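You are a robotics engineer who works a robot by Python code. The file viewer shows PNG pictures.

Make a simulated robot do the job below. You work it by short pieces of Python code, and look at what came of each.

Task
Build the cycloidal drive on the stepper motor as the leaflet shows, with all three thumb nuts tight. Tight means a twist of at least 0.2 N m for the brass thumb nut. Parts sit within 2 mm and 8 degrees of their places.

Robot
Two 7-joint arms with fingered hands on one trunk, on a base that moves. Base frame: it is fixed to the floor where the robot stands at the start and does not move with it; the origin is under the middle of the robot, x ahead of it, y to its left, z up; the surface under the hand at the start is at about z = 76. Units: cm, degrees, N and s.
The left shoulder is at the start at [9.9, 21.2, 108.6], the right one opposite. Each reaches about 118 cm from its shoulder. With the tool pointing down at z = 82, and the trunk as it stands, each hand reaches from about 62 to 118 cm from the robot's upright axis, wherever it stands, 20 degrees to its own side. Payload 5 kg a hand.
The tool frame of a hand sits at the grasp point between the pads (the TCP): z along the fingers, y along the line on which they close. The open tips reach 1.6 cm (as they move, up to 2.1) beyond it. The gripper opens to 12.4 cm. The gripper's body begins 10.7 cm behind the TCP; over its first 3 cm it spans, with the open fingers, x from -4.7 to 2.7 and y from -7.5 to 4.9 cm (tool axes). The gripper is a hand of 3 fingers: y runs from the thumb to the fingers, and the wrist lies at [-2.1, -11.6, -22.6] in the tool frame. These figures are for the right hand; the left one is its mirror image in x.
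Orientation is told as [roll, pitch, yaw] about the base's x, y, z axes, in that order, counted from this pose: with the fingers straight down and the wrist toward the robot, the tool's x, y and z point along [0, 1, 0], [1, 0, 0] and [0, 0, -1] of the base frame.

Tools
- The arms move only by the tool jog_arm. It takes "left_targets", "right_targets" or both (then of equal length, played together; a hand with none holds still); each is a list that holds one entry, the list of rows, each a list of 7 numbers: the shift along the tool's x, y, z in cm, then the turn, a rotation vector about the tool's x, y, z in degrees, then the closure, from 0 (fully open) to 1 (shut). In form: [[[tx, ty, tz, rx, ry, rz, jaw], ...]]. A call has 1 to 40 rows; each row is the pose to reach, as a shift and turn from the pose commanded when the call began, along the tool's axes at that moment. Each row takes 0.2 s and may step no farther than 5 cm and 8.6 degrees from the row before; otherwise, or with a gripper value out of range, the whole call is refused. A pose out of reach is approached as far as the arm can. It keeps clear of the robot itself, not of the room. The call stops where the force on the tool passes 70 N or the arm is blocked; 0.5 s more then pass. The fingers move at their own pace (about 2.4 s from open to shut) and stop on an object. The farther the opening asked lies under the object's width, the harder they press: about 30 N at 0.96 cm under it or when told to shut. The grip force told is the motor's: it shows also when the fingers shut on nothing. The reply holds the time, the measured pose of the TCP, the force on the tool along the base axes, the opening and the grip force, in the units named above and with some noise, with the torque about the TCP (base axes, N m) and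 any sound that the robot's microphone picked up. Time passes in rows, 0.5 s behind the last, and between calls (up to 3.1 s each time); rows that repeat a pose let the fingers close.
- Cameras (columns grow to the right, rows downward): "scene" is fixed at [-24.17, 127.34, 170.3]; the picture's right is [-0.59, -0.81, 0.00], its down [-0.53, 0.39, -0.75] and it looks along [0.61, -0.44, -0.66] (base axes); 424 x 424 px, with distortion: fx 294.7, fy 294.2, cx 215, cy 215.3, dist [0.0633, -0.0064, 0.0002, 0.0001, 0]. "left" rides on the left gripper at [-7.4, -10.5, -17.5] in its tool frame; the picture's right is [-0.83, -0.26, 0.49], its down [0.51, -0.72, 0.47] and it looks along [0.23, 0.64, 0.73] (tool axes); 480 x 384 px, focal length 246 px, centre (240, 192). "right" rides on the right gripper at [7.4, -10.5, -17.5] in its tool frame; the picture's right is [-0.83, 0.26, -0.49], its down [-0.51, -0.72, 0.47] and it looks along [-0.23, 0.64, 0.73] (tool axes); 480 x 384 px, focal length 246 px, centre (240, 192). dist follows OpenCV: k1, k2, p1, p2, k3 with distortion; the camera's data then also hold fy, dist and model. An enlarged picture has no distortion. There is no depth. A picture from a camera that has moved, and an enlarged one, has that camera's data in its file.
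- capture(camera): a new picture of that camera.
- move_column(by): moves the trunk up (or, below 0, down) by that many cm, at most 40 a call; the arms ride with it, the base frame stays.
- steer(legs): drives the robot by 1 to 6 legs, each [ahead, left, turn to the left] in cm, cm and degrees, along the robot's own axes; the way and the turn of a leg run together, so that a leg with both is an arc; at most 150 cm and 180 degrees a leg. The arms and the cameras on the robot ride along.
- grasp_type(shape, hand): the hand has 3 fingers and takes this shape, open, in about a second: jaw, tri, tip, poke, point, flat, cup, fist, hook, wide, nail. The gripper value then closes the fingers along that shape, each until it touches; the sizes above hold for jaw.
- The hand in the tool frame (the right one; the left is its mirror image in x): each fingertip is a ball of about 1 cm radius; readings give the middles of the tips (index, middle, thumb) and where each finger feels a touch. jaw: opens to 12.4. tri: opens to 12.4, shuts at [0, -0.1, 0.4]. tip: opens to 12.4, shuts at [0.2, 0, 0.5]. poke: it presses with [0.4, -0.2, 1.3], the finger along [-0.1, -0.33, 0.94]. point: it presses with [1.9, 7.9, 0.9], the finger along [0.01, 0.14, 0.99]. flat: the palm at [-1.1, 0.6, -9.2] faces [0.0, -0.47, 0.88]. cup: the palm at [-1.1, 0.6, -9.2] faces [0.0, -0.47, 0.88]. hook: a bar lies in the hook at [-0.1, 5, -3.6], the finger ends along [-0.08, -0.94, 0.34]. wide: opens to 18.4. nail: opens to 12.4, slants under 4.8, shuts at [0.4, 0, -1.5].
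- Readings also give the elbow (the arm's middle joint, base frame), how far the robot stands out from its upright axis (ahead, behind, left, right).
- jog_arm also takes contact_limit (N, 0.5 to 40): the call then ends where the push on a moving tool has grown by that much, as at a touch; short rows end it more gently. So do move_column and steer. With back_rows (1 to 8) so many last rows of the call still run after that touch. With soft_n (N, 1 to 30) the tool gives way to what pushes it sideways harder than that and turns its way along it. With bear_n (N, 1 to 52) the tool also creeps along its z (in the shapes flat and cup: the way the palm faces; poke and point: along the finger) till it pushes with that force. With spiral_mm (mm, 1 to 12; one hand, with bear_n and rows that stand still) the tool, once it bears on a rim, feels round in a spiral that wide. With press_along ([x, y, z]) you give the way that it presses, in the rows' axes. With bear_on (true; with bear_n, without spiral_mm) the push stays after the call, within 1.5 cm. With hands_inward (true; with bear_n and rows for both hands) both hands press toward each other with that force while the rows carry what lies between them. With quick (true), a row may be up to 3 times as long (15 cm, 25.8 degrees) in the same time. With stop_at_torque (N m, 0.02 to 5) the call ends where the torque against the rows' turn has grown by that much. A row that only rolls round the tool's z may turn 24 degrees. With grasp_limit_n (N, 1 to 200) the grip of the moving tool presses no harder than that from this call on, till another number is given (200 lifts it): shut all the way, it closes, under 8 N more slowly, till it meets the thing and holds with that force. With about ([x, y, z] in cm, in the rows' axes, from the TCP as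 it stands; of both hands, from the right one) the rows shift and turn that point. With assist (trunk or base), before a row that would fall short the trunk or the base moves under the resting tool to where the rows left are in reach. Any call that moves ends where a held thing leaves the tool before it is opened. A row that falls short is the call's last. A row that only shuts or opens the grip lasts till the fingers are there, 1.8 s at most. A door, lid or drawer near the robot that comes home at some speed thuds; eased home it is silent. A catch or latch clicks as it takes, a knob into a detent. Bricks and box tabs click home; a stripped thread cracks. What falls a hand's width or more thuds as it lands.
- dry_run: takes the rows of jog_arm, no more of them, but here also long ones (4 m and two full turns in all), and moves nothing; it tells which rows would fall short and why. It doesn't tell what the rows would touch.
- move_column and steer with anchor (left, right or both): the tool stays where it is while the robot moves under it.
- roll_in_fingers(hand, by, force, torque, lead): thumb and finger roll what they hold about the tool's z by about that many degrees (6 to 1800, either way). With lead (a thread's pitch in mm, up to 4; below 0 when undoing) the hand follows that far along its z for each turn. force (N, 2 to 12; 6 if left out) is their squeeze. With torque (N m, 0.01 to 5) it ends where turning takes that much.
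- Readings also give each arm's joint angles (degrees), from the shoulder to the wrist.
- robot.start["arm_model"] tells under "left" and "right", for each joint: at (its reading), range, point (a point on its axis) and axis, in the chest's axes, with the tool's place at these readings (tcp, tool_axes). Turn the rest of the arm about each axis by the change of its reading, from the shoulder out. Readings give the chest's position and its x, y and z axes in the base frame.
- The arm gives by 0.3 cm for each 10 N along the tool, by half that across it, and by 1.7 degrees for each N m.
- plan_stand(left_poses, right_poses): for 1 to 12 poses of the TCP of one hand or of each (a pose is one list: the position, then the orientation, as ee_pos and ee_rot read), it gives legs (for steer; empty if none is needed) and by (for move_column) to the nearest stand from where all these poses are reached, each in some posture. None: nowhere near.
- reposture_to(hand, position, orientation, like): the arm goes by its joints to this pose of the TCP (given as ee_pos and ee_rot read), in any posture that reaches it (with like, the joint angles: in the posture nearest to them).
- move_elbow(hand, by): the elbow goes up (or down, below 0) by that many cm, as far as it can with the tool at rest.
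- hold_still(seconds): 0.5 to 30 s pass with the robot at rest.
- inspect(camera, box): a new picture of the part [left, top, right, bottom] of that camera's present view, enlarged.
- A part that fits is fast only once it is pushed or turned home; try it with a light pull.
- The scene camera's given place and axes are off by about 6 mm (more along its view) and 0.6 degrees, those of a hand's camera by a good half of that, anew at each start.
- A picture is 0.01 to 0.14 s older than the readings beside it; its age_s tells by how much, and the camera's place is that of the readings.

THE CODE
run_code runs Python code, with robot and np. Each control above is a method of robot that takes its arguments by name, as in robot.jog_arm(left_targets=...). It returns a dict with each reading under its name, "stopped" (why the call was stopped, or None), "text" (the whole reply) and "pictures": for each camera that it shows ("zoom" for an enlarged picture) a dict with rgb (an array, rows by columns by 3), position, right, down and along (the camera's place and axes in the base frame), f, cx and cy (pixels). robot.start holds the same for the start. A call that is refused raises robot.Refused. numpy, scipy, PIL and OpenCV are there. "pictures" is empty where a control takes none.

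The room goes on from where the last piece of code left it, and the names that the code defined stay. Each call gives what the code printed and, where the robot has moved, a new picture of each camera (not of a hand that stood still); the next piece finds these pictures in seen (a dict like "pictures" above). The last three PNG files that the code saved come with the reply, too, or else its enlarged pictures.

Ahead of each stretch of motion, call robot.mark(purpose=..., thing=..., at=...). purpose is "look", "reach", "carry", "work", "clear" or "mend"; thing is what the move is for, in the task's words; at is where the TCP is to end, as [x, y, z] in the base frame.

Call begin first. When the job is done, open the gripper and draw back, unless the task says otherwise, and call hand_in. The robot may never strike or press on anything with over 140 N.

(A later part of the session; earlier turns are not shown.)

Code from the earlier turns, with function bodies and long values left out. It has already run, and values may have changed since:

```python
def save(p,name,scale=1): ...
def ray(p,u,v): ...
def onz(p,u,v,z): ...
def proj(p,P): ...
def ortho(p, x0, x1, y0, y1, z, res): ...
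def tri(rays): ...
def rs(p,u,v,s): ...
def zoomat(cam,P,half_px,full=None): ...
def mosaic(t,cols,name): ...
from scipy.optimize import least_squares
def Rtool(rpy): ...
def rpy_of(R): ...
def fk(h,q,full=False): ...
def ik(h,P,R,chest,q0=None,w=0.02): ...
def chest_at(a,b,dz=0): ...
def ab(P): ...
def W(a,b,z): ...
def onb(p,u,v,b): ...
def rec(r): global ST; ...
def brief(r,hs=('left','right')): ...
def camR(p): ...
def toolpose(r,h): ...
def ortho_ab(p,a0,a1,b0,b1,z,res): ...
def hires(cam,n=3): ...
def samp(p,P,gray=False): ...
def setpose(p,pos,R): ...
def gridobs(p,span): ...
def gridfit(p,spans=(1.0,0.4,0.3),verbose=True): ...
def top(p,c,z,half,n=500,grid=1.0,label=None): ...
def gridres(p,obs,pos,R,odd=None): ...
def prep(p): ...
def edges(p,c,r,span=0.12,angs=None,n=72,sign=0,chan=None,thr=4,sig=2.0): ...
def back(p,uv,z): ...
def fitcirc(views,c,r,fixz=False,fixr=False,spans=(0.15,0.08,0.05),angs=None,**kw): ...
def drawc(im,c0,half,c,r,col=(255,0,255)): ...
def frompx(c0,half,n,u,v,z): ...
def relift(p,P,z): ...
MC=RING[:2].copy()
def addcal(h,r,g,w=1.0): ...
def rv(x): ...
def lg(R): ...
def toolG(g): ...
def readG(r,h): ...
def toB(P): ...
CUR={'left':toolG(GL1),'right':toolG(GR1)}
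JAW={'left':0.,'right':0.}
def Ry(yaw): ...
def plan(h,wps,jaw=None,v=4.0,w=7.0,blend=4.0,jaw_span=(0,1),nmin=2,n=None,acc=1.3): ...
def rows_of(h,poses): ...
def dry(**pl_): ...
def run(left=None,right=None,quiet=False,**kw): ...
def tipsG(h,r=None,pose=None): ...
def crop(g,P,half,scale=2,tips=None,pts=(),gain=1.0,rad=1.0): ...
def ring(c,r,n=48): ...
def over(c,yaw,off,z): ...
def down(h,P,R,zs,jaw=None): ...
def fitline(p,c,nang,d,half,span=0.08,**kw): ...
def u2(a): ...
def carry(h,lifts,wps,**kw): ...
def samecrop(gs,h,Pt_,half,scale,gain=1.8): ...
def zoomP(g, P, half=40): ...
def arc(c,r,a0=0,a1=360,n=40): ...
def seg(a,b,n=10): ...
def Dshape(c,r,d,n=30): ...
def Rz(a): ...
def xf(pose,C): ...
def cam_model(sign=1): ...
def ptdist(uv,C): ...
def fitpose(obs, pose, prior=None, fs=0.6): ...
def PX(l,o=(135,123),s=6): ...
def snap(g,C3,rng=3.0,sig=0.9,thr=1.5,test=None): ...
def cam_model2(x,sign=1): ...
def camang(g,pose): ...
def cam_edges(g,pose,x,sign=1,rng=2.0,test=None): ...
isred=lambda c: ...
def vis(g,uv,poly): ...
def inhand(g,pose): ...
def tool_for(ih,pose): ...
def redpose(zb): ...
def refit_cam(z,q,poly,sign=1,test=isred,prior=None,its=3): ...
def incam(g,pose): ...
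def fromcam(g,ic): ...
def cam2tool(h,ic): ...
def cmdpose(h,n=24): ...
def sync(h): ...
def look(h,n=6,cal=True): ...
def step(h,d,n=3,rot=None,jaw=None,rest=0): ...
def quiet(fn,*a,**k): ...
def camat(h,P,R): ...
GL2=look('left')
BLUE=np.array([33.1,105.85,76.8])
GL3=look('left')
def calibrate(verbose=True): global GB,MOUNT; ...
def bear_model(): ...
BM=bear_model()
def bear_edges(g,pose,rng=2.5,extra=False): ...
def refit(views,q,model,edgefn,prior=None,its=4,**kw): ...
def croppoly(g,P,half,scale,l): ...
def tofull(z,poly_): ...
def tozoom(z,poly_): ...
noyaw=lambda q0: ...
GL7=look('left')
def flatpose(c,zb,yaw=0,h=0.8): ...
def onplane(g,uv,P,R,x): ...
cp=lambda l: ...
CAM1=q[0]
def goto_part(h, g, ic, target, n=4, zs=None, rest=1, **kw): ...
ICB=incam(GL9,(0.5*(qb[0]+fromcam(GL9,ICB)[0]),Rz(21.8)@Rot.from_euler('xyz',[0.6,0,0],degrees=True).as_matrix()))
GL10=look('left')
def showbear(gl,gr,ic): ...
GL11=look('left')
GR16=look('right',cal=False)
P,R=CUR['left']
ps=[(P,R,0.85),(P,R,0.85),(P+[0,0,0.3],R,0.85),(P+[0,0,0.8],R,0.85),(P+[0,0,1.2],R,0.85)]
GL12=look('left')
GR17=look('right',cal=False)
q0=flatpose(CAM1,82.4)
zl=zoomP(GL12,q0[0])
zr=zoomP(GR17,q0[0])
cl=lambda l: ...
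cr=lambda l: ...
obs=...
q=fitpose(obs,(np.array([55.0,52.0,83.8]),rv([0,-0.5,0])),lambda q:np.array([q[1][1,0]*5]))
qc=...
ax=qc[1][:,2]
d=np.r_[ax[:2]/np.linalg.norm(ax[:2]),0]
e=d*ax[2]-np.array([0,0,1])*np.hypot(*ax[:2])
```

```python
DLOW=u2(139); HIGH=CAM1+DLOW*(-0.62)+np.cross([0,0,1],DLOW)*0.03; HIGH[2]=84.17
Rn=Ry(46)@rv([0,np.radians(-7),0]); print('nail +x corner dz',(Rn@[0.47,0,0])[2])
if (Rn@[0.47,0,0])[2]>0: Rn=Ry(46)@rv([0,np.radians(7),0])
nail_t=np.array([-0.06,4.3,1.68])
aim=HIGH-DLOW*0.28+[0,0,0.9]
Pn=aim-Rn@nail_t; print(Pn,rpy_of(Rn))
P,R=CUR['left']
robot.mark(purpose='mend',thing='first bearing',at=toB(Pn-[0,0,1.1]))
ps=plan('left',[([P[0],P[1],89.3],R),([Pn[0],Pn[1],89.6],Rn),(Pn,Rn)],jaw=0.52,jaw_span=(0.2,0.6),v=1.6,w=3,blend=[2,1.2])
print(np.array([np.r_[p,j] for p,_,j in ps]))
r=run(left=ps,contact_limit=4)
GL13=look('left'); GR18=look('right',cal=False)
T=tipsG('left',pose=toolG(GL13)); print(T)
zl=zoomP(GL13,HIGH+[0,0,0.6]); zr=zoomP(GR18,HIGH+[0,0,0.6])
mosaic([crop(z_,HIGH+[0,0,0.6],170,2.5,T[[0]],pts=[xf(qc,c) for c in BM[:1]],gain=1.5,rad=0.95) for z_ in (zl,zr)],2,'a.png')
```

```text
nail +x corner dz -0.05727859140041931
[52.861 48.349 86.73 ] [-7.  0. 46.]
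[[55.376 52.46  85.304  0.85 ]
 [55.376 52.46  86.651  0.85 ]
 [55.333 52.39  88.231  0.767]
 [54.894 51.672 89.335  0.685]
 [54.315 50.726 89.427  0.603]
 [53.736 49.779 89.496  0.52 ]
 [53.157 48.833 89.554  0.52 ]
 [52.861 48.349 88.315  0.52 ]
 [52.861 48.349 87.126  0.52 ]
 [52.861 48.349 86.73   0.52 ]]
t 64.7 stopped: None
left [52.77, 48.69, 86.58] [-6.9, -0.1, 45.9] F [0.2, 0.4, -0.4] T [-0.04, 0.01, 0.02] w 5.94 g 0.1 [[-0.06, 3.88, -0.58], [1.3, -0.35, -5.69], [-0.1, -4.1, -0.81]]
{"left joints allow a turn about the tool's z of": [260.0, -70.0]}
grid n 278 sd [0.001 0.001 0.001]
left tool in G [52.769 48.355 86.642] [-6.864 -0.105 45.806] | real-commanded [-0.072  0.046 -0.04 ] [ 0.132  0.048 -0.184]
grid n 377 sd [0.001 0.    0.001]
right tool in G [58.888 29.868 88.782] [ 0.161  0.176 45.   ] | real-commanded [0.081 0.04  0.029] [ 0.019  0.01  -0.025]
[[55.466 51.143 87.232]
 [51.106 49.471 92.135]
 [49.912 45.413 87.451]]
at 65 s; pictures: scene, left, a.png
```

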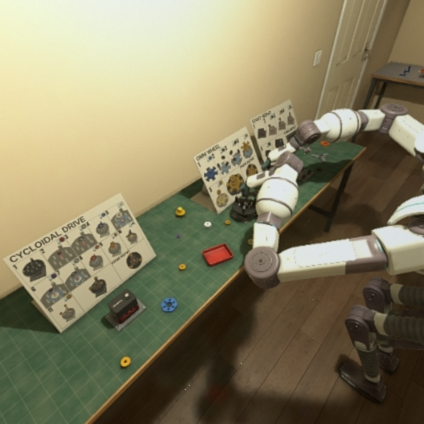

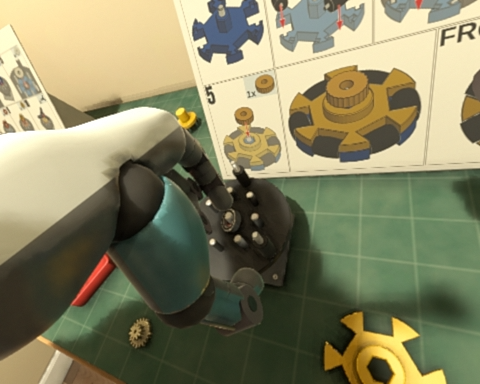

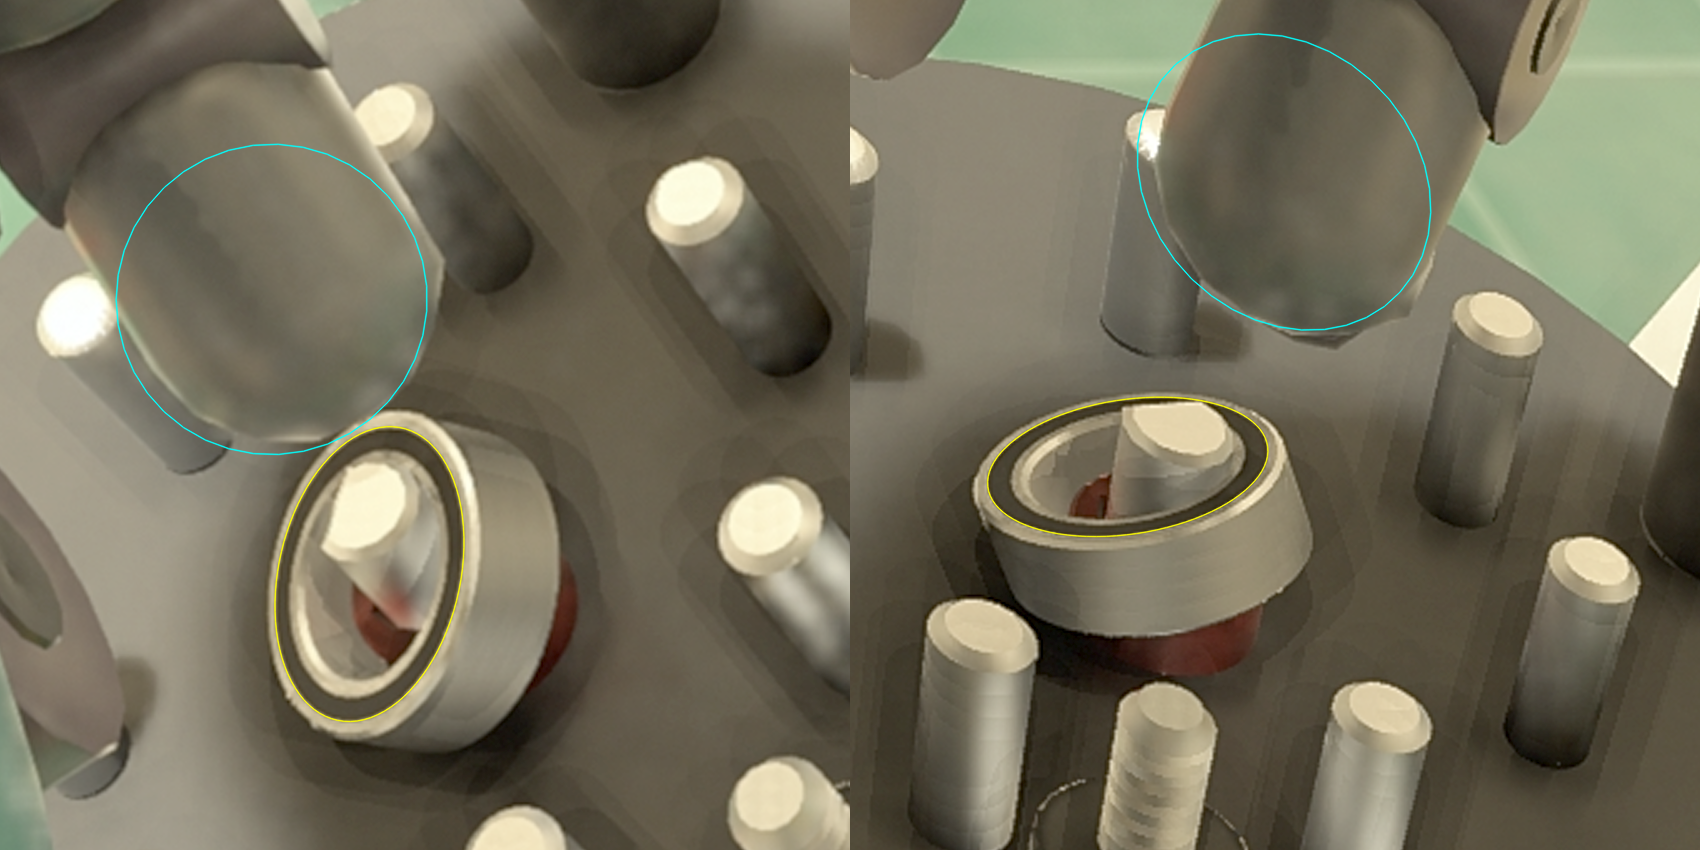

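```python
PL,RL=toolG(GL13)
cr=lambda l:croppoly(zr,HIGH+[0,0,0.6],170,2.5,np.array(l)-[850,0])
for x in (-0.55,-0.3,0.0): print(x,onplane(zr,cr([(1340,347),(1290,337),(1408,316)]),PL,RL,x).round(2).tolist())
save(crop(zr,T[0]-[0,0,0.9],70,6,gain=2.0),'a.png')
save(crop(GR18,HIGH+[-2,-2,2],420,1.3,gain=1.6),'b.png')
```

```text
-0.55 [[-0.55, 3.82, 0.46], [-0.55, 3.11, -0.0], [-0.55, 4.81, 0.71]]
-0.3 [[-0.3, 4.31, 0.86], [-0.3, 3.58, 0.39], [-0.3, 5.31, 1.12]]
0.0 [[0.0, 4.89, 1.35], [0.0, 4.14, 0.86], [0.0, 5.92, 1.61]]
at 65 s; pictures: a.png, b.png
```

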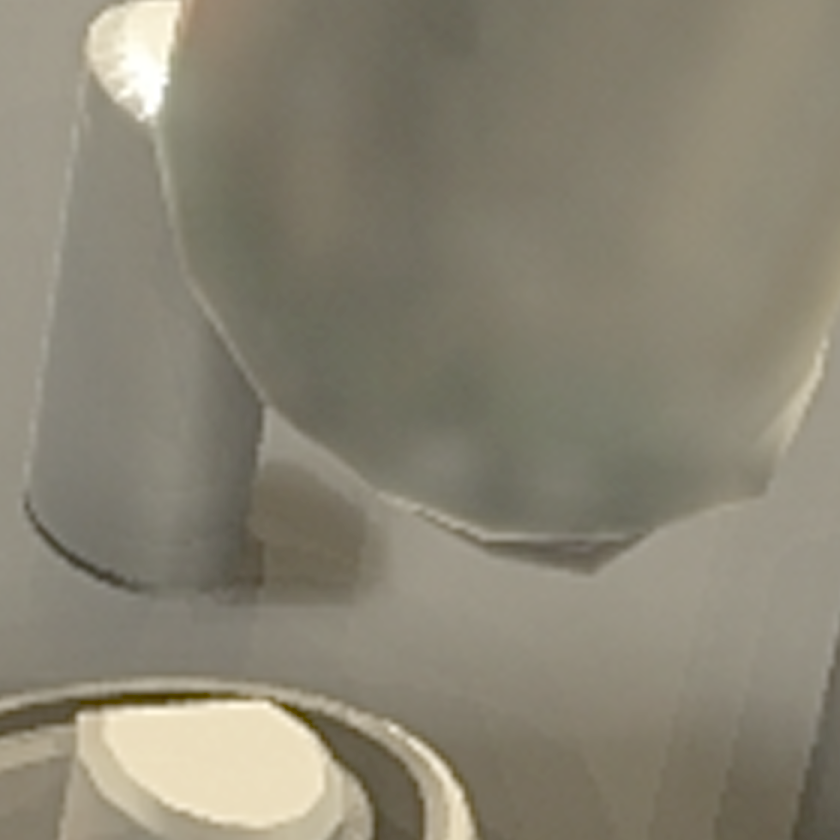

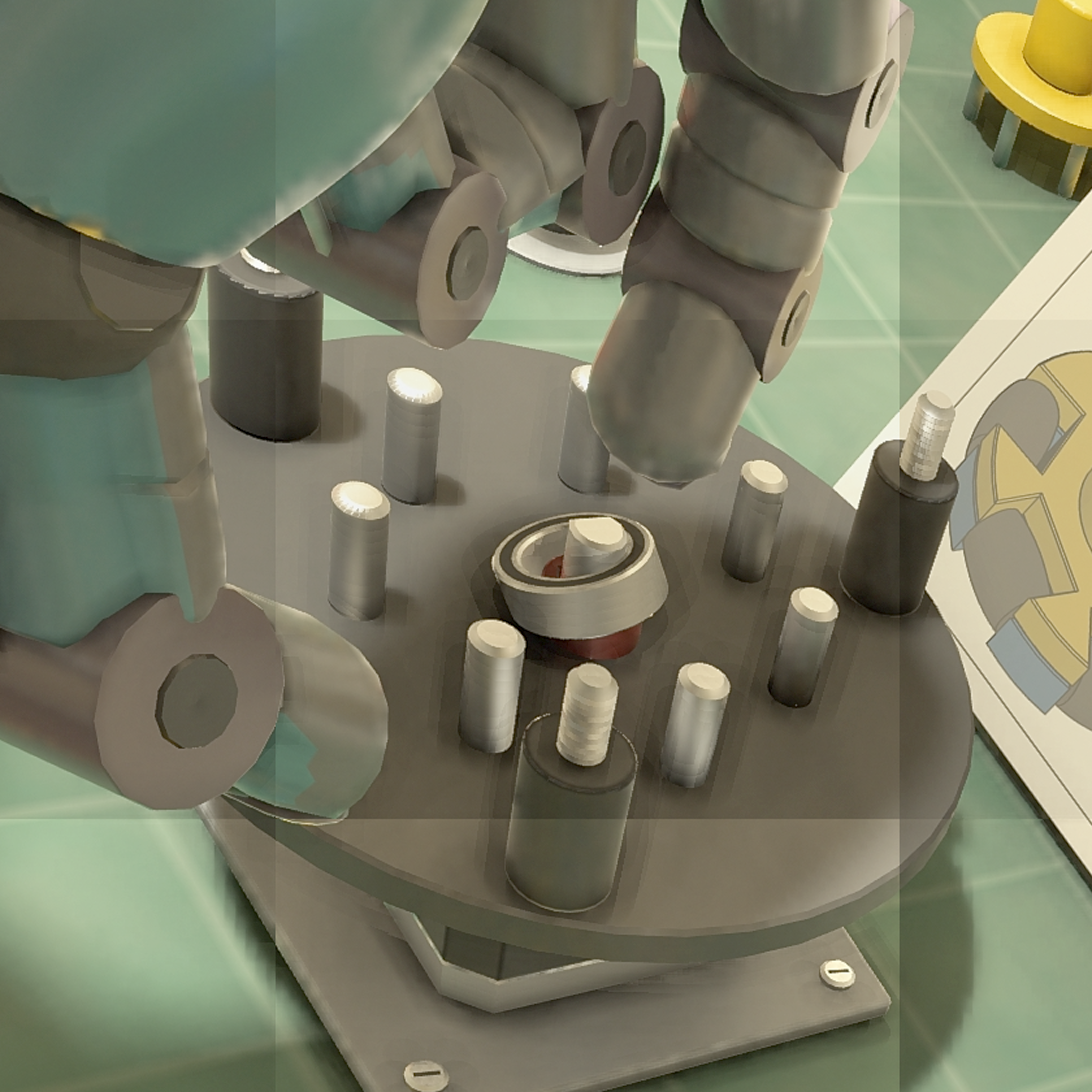

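```python
nail_t=np.array([-0.06,3.78,0.6]); Pn,Rn=toolG(GL13); now=Pn+Rn@nail_t; print(now)
P,R=CUR['left']; A=HIGH-DLOW*0.22
way=[(0,85.9),(0,85.4),(0,84.95),(0,84.6),(0,84.36),(0,84.22),(0.03,84.13),(0.1,84.07),(0.18,84.03),(0.26,84.0),(0.34,83.96),(0.42,83.92)]
ps=[(P+(np.r_[(A-DLOW*o)[:2],z]-now),R,JAW['left']) for o,z in way]
ps[0]=(0.5*(ps[0][0]+P),R,JAW['left'])
r=run(left=ps,contact_limit=4)
GL14=look('left'); GR19=look('right',cal=False)
Pn,Rn=toolG(GL14); print('nail',Pn+Rn@nail_t,((Pn+Rn@nail_t-CAM1)@DLOW))
showbear(GL14,GR19,incam(GL14,flatpose(CAM1,82.4)))
```

```text
[55.499 50.975 86.061]
t 67.6 stopped: None
left [53.62, 48.61, 84.64] [-6.9, -0.1, 45.9] F [0.1, 0.6, -0.7] T [0.01, 0.0, 0.01] w 5.94 g 0.2 [[-0.06, 3.88, -0.58], [1.3, -0.35, -5.69], [-0.1, -4.1, -0.81]]
{"left joints allow a turn about the tool's z of": [260.0, -70.0]}
grid n 268 sd [0.001 0.001 0.001]
left tool in G [53.609 48.38  84.67 ] [-6.91  -0.063 45.803] | real-commanded [-0.032  0.003  0.128] [ 0.029  0.025 -0.224]
grid n 377 sd [0.001 0.    0.001]
right tool in G [58.881 29.866 88.763] [ 0.165  0.188 45.007] | real-commanded [0.066 0.031 0.009] [ 0.01   0.014 -0.011]
nail [56.339 50.999 84.086] -1.2973065533455665
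bearing top [55.379 51.872 83.2  ] bottom [55.379 51.872 82.4  ] axis [-0. -0.  1.]
at 68 s; pictures: scene, left, a.png
```

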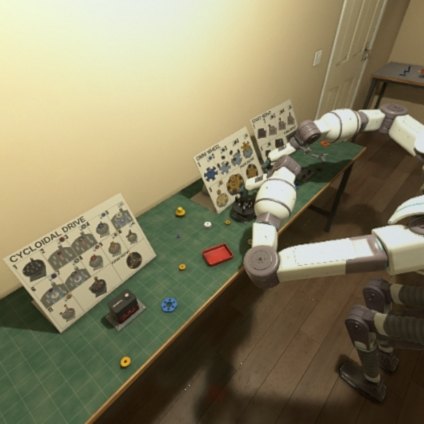

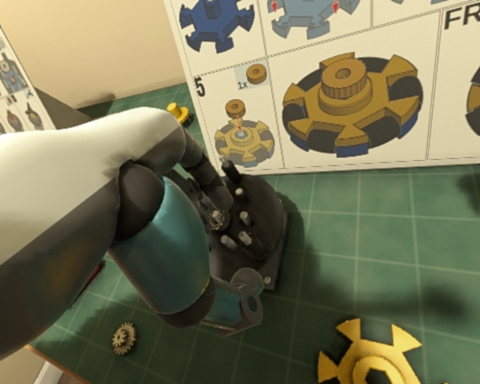

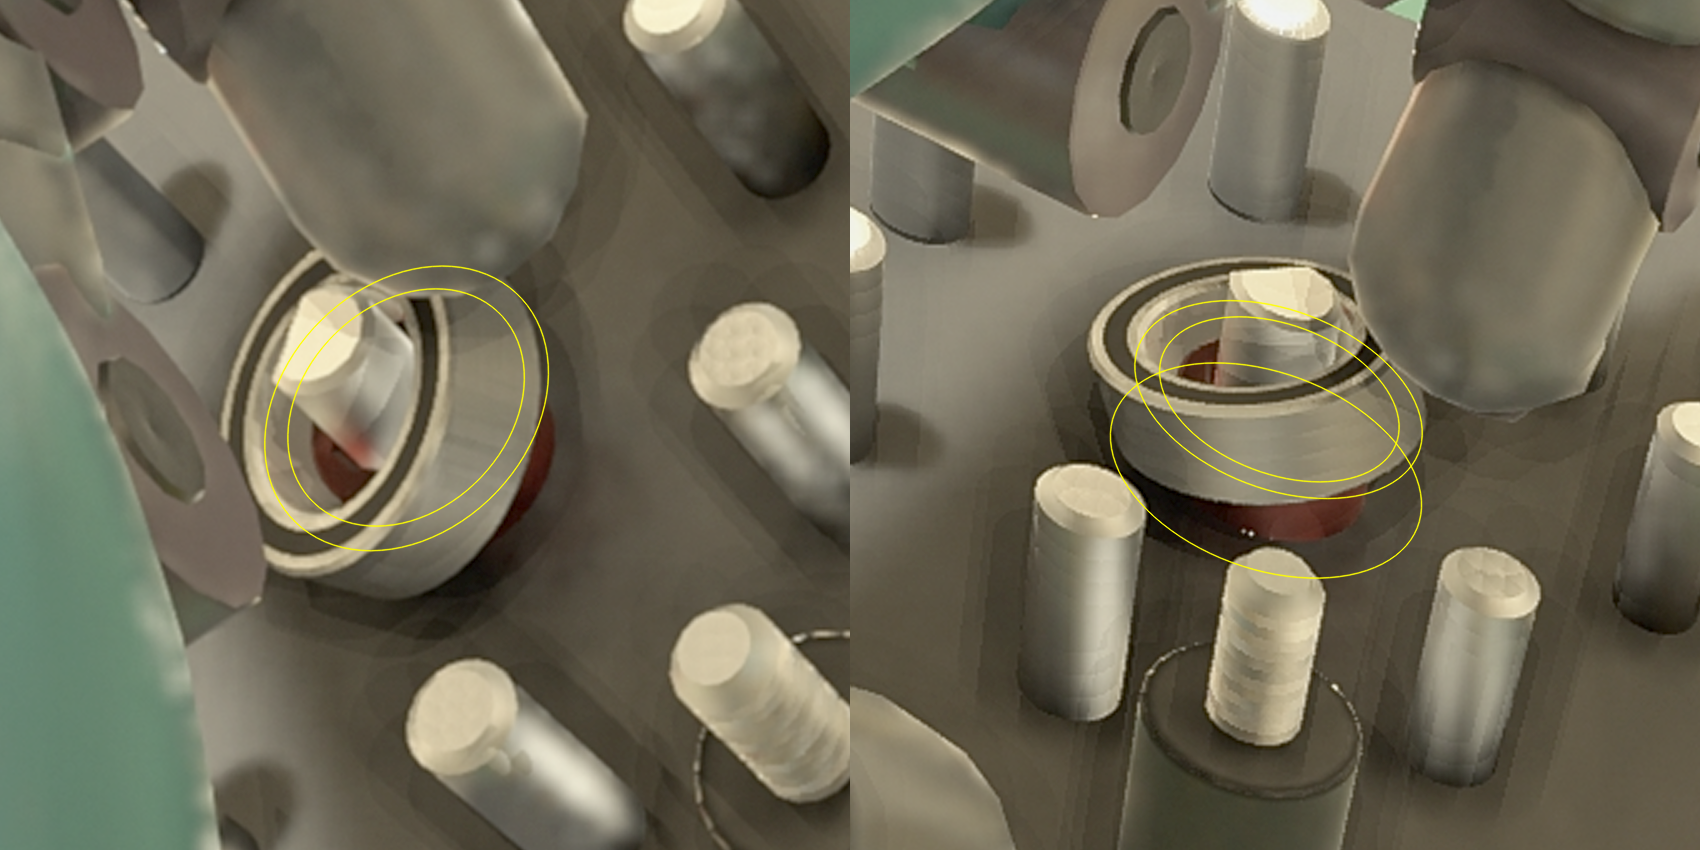

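```python
def describe(qc,C=None):
    C=CAM1 if C is None else C
    ax=qc[1][:,2]; print('tilt',np.degrees(np.arccos(ax[2])).round(1),'low side towards',np.degrees(np.arctan2(ax[1],ax[0])).round(0))
    d=np.r_[ax[:2]/np.linalg.norm(ax[:2]),0]; e=d*ax[2]-np.array([0,0,1])*np.hypot(*ax[:2])
    for nm,rr,zz in [('low outer bottom',1.14,-.8),('low inner bottom',.755,-.8),('high inner bottom',-.755,-.8),('high inner top',-.755,0),('high outer top',-1.14,0)]:
        X=qc[0]+e*rr+ax*zz; print(' ',nm,'along',((X-C)@d).round(2),'side',np.cross(d,X-C)[2].round(2),'z',X[2].round(2))
    return d,X
zl=zoomP(GL14,q0[0]); zr=zoomP(GR19,q0[0])
obs=[(zl,BM[0],cl([(320,262),(270,310),(237,390),(232,450),(270,545),(320,550),(385,495),(430,410),(440,340)])),
     (zr,BM[0],cr([(1290,263),(1220,266),(1140,290),(1103,335),(1125,380),(1200,402),(1290,393),(1350,370)]))]
q=fitpose(obs,qc,lambda q:np.array([q[1][1,0]*5]))
qc=refit([(zl,cl([(225,400),(250,490),(270,570),(460,570),(460,300),(380,295),(315,255),(225,255)])),(zr,cr([(1080,250),(1340,250),(1350,320),(1380,360),(1380,420),(1080,420)]))],q,BM,bear_edges,lambda q:np.array([q[1][1,0]*5]))
DLOW,HIGH=describe(qc)
mosaic([crop(z_,q0[0]-[0,0,0.3],170,2.5,pts=[xf(qc,c) for c in BM[:2]+BM[4:5]]+[Pn+seg(nail_t-[.47,0,0],nail_t+[.47,0,0])@Rn.T],gain=1.5) for z_ in (zl,zr)],2,'a.png')
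```

```text
pose [54.255 48.938 87.68 ] rpy [-24.  -11.7   0.5] axis [-0.189  0.406  0.894] sd px 1.86 +- [0.042 0.149 0.162] [ 6.4  8.7 20.9]
120 pts pose [54.269 49.148 87.428] rpy [-22.8 -12.4  -0.7] axis [-0.193  0.39   0.9  ] sd px 1.02 +- [0.009 0.025 0.03 ] [ 2.3  5.  11.5]
tilt 25.8 low side towards 116.0
  low outer bottom along -1.27 side 2.2 z 86.21
  low inner bottom along -1.62 side 2.2 z 86.38
  high inner bottom along -2.98 side 2.2 z 87.04
  high inner top along -2.63 side 2.2 z 87.76
  high outer top along -2.98 side 2.2 z 87.92
at 68 s; pictures: a.png
```

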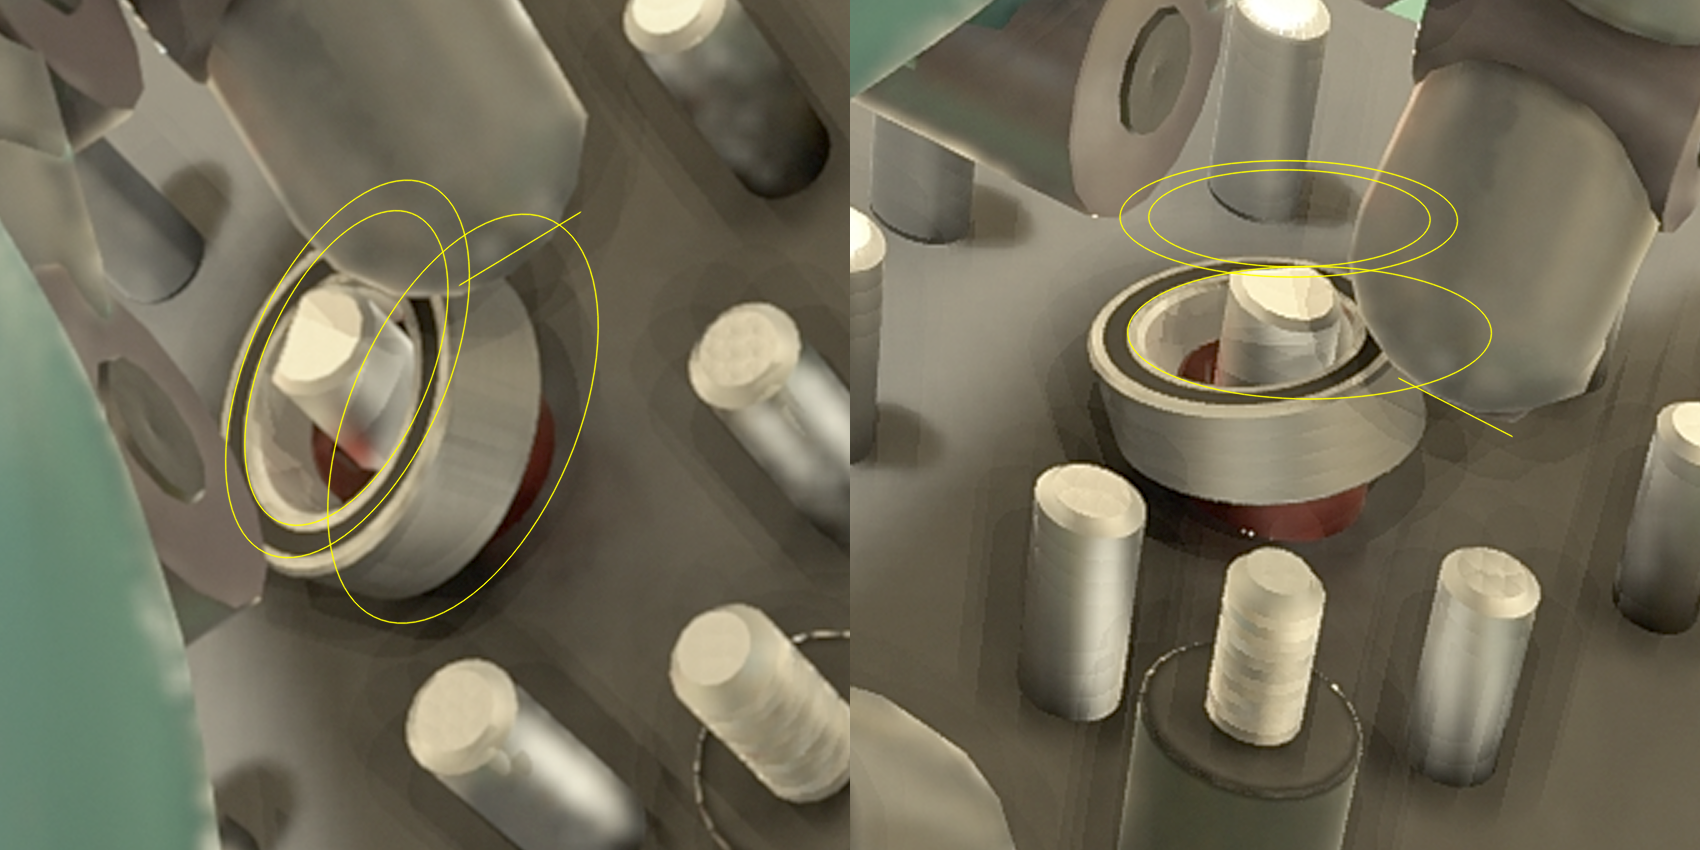

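```python
cl=lambda l:croppoly(zl,q0[0]-[0,0,0.3],170,2.5,l); cr=lambda l:croppoly(zr,q0[0]-[0,0,0.3],170,2.5,np.array(l)-[850,0])
obs=[(zl,BM[0],cl([(320,262),(270,310),(237,390),(232,450),(270,545),(320,550),(385,495),(430,410),(440,340)])),
     (zr,BM[0],cr([(1290,263),(1220,266),(1140,290),(1103,335),(1125,380),(1200,402),(1290,393),(1350,370)]))]
q=fitpose(obs,(np.array([55.1,52.1,83.65]),rv([-0.3,-0.3,0])),lambda q:np.array([q[1][1,0]*5]))
qc=refit([(zl,cl([(225,400),(250,490),(270,570),(460,570),(460,300),(380,295),(315,255),(225,255)])),(zr,cr([(1080,250),(1340,250),(1350,320),(1380,360),(1380,420),(1080,420)]))],q,BM,bear_edges,lambda q:np.array([q[1][1,0]*5]))
DLOW,HIGH=describe(qc)
mosaic([crop(z_,q0[0]-[0,0,0.3],170,2.5,pts=[xf(qc,c) for c in BM[:2]+BM[4:5]]+[Pn+seg(nail_t-[.47,0,0],nail_t+[.47,0,0])@Rn.T],gain=1.5) for z_ in (zl,zr)],2,'a.png')
```

```text
pose [55.121 52.035 83.719] rpy [-17.4 -16.5   2.3] axis [-0.283  0.288  0.915] sd px 0.86 +- [0.024 0.067 0.077] [3.  3.3 9.1]
274 pts pose [55.12  52.057 83.685] rpy [-16.2 -15.8   3.6] axis [-0.278  0.261  0.924] sd px 0.16 +- [0.001 0.003 0.003] [0.6 0.6 2.2]
tilt 22.4 low side towards 137.0
  low outer bottom along 1.06 side 0.04 z 82.51
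  low inner bottom along 0.71 side 0.04 z 82.66
  high inner bottom along -0.69 side 0.04 z 83.23
  high inner top along -0.38 side 0.04 z 83.97
  high outer top along -0.74 side 0.04 z 84.12
at 68 s; pictures: a.png
```

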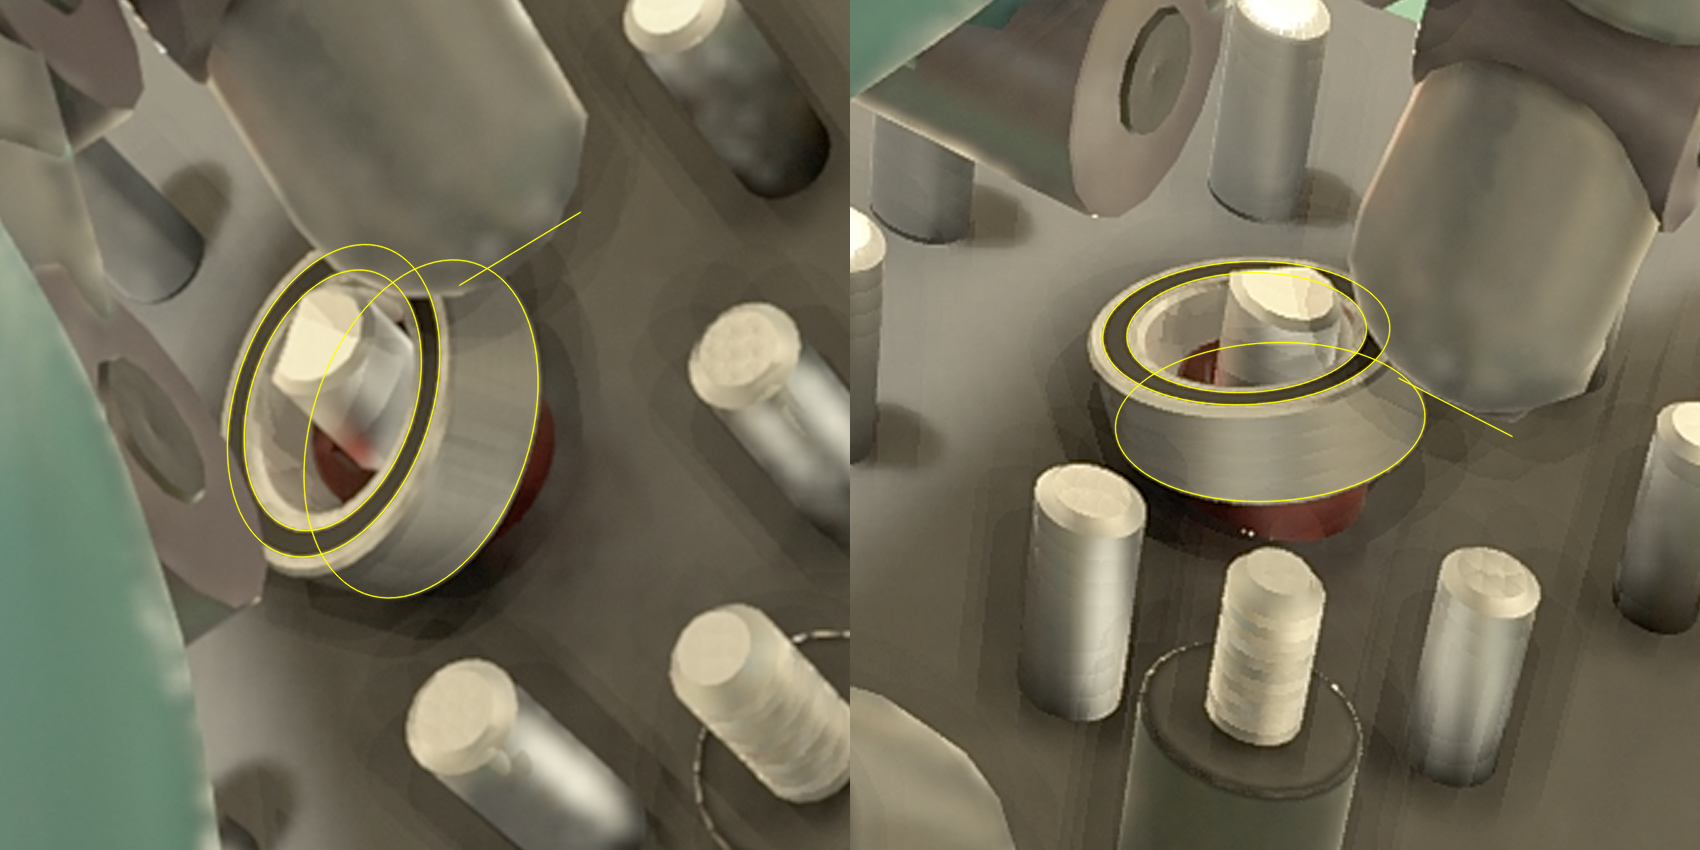

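```python
Pn,Rn=toolG(GL14); now=Pn+Rn@nail_t; P,R=CUR['left']
way=[(-1.25,84.3),(-0.98,84.33),(-0.92,84.2),(-0.92,84.05),(-0.95,83.95),(-1.0,83.86),(-1.06,83.78),(-1.12,83.7)]
ps=[(P+(np.r_[(CAM1+DLOW*o)[:2],z]-now),R,JAW['left']) for o,z in way]
r=run(left=ps,contact_limit=5)
GL15=look('left'); GR20=look('right',cal=False)
Pn,Rn=toolG(GL15); print('nail',Pn+Rn@nail_t,((Pn+Rn@nail_t-CAM1)@DLOW))
showbear(GL15,GR20,incam(GL15,flatpose(CAM1,82.4)))
```

```text
t 69.6 stopped: None
left [53.64, 48.94, 84.21] [-6.9, -0.1, 45.9] F [-0.3, 0.8, -0.6] T [-0.03, -0.03, -0.03] w 5.94 g 0.1 [[-0.06, 3.88, -0.58], [1.3, -0.35, -5.69], [-0.1, -4.1, -0.81]]
{"left joints allow a turn about the tool's z of": [260.0, -70.0]}
grid n 262 sd [0.001 0.001 0.001]
left tool in G [53.514 48.547 84.221] [-6.896 -0.075 45.809] | real-commanded [-0.002  0.07   0.06 ] [ 0.081  0.048 -0.192]
grid n 383 sd [0.001 0.    0.001]
right tool in G [58.879 29.868 88.765] [ 0.171  0.187 45.002] | real-commanded [0.058 0.034 0.011] [0.062 0.035 0.004]
nail [56.244 51.166 83.638] -1.1138278559891592
bearing top [55.379 51.872 83.2  ] bottom [55.379 51.872 82.4  ] axis [-0. -0.  1.]
at 70 s; pictures: scene, left, a.png
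```

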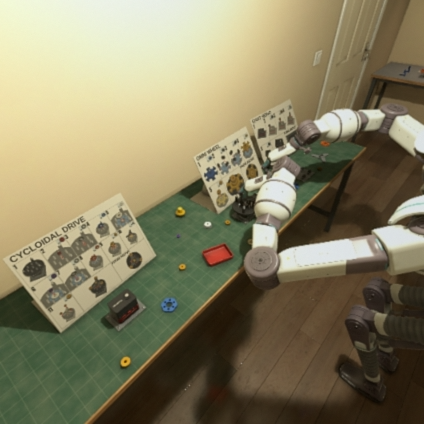

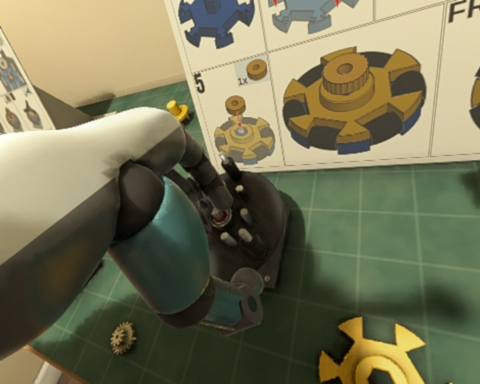

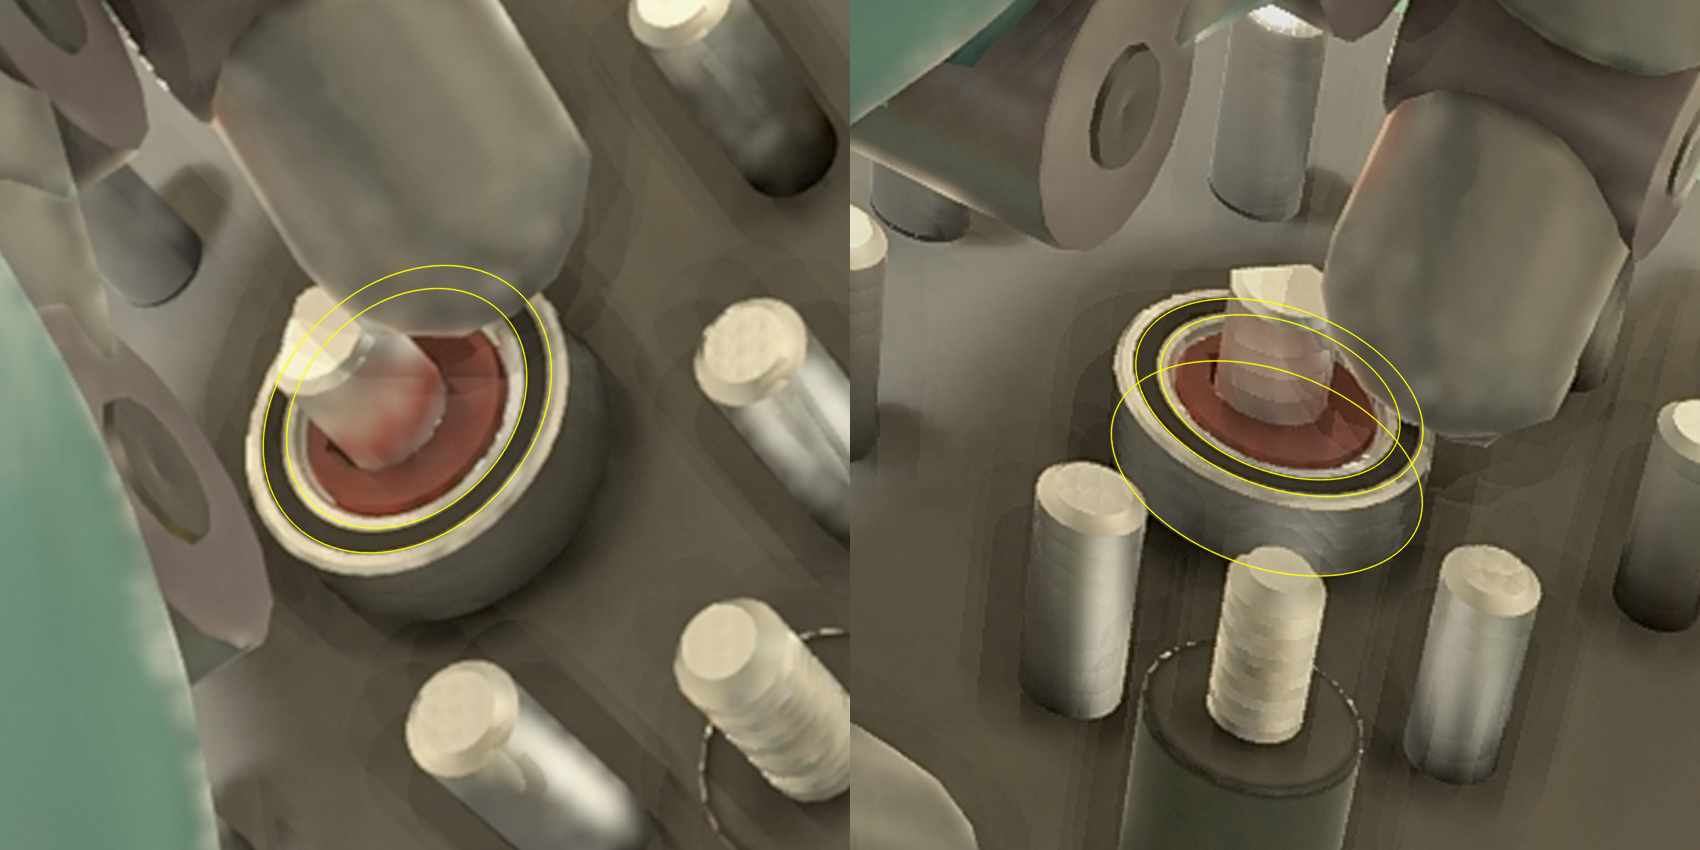

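```python
def profile(c=0.03,n=241,z=0,t0=0,t1=360):
    # valley on +x
    t=np.radians(np.linspace(t0,t1,n)); X=3.1*np.exp(1j*t)-0.15*np.exp(7j*t); N=3.1*np.exp(1j*t)-1.05*np.exp(7j*t); N/=abs(N)
    Z=X-(0.35+c)*N; return np.c_[Z.real,Z.imag,np.full(n,z)]
def disc_model(x,hole_phase=0):
    c,rh,Rh,rc,ch=x
    return [profile(c,z=-ch),arc([0,0,-ch],rc,n=90)]+[arc(Rh*u2(60*k+hole_phase)+[0,0,-ch],rh,n=40) for k in range(6)]
XD=np.array([0.03,0.38,1.8,1.16,0.04])
c=frompx(BLUE,3.6,720,374,333,76.8)
def disc_edges(g,pose,rng=3,hole_phase=0,test=lambda c:c[2]>1.35*c[0] and c[2]>c[1],x=None):
    DM=disc_model(XD if x is None else x,hole_phase); a=camang(g,pose); out=[]
    H,W_=g['rgb'].shape[:2]
    for k,C in enumerate(DM):
        T=np.gradient(C,axis=0); nrm=np.c_[T[:,1],-T[:,0]]; nrm/=np.linalg.norm(nrm,axis=1)[:,None]   # away from the centre
        if k>0: nrm=-nrm
        d=(pose[1].T@(g['position']-pose[0])-C)[:,:2]; d/=np.linalg.norm(d,axis=1)[:,None]
        m=(nrm*d).sum(1)<-0.15          # edges whose wall faces away: clean silhouettes
        uv0=proj(g,xf(pose,C)); m&=(uv0[:,0]>8)&(uv0[:,1]>8)&(uv0[:,0]<W_-8)&(uv0[:,1]<H-8)
        idx=np.where(m)[0]; pts=[]
        for run_ in np.split(idx,np.where(np.diff(idx)>1)[0]+1):
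            if len(run_)>2: pts.append(snap(g,xf(pose,C[run_]),rng,thr=2,test=test))
        if pts and sum(map(len,pts)): out.append((k,np.vstack(pts)))
    return out
qd=(c,Rz(23.8)); views=[GL2,GL3,GL7]
for rng_ in (8,4,2.5,2):
    E=[(g,k,uv) for g in views for k,uv in disc_edges(g,qd,rng_)]; yaw0=np.degrees(np.arctan2(qd[1][1,0],qd[1][0,0]))
    def f(y):
        q=(np.r_[y[4:6],76.8],Rz(y[6])); DM=disc_model(np.r_[y[:4],0.04])
        return np.concatenate([ptdist(uv,proj(g,xf(q,DM[k]))) for g,k,uv in E])
    s=least_squares(f,np.r_[XD[:4],qd[0][:2],yaw0],loss='cauchy',f_scale=rng_/4); XD[:4]=s.x[:4]; qd=(np.r_[s.x[4:6],76.8],Rz(s.x[6])); print(s.x,np.median(abs(s.fun)),len(s.fun))
DMb=disc_model(XD); BLUEQ=qd
mosaic([crop(g,qd[0]+[1,0,0],260,1.6,pts=[xf(qd,c) for c in DMb],gain=1.3) for g in (GL2,GL7)],2,'a.png')
```

```text
[  0.03    0.391   1.801   1.174  33.335 105.716  23.851] 0.7694725595902271 397
[  0.024   0.386   1.805   1.171  33.331 105.71   23.775] 0.748700396810581 390
[  0.016   0.381   1.806   1.168  33.332 105.707  23.56 ] 0.5686668442369516 389
[  0.012   0.382   1.806   1.171  33.329 105.709  23.372] 0.41332451202358933 388
at 70 s; pictures: a.png
```

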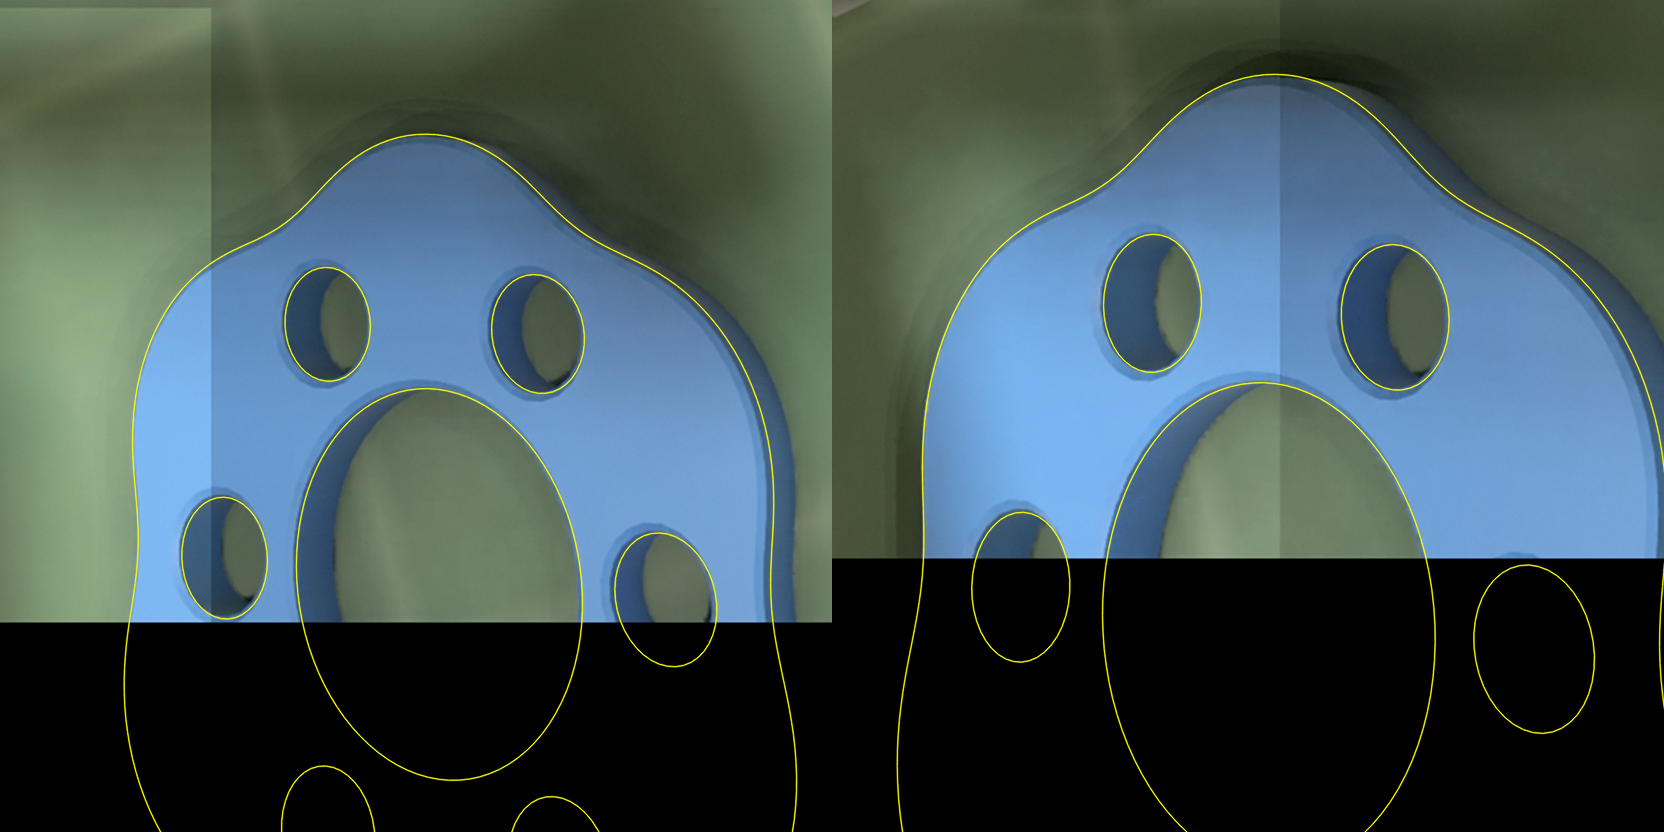

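```python
BLUE=BLUEQ[0]; P,R=CUR['left']
Pn=over(BLUE,23.4,(-0.25,-0.1),77.4)
ps=plan('left',[([P[0],P[1],89.3],R),([45,75,89],32),([Pn[0],Pn[1]-1,83],23.4),(Pn,23.4)],jaw=0.595,jaw_span=(0.2,0.6),blend=[2.0,8,3]); ps+=[ps[-1]]
print(np.array([np.r_[p,j] for p,_,j in ps])[[0,1,2,3,4,5,-5,-4,-3,-2]]); dry(left=ps)
robot.mark(purpose='reach',thing='blue disc',at=toB([Pn[0],Pn[1],76.0]))
r=run(left=ps)
GL16=look('left')
P,R=toolG(GL16); T=tipsG('left',pose=(P,R)); print(T,'disc in tool',R.T@(BLUE-P))
zd=zoomP(GL16,BLUE,half=50)
save(crop(GL16,BLUE,290,1.8,T[[0,2]],pts=[xf(BLUEQ,c) for c in DMb],gain=1.4,rad=0.95),'a.png')
```

```text
[[ 53.515  48.477  85.039   0.52 ]
 [ 53.515  48.477  87.171   0.52 ]
 [ 52.902  50.386  89.278   0.52 ]
 [ 51.723  54.06   89.237   0.52 ]
 [ 50.543  57.735  89.195   0.527]
 [ 49.363  61.409  89.154   0.536]
 [ 33.651 104.231  82.618   0.595]
 [ 33.321 105.537  79.87    0.595]
 [ 33.321 105.868  78.017   0.595]
 [ 33.321 105.978  77.4     0.595]]
dry {'left': 22} ['every row is in reach', 'left fingertips at the last pose, as now bent (base frame): [[36.8, 107.7, 78.0], [32.3, 107.3, 83.2], [29.5, 104.5, 78.2]]']
t 74.2 stopped: None
left [33.04, 106.32, 77.41] [-0.2, 0.2, 23.5] F [-0.1, 0.4, 0.1] T [0.0, 0.01, 0.02] w 5.05 g 0.1 [[-0.26, 3.53, -1.35], [1.3, -0.35, -5.69], [-0.36, -3.6, -1.37]]
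{"left joints allow a turn about the tool's z of": [160.0, -170.0]}
grid n 337 sd [0. 0. 0.]
left tool in G [ 33.159 106.08   77.366] [-0.119  0.175 23.348] | real-commanded [-0.106  0.091 -0.08 ] [-0.179  0.065 -0.048]
[[ 36.505 107.245  78.706]
 [ 32.333 107.153  83.054]
 [ 29.999 104.328  78.748]] disc in tool [-0.407  0.011  0.567]
at 74 s; pictures: scene, left, a.png
```

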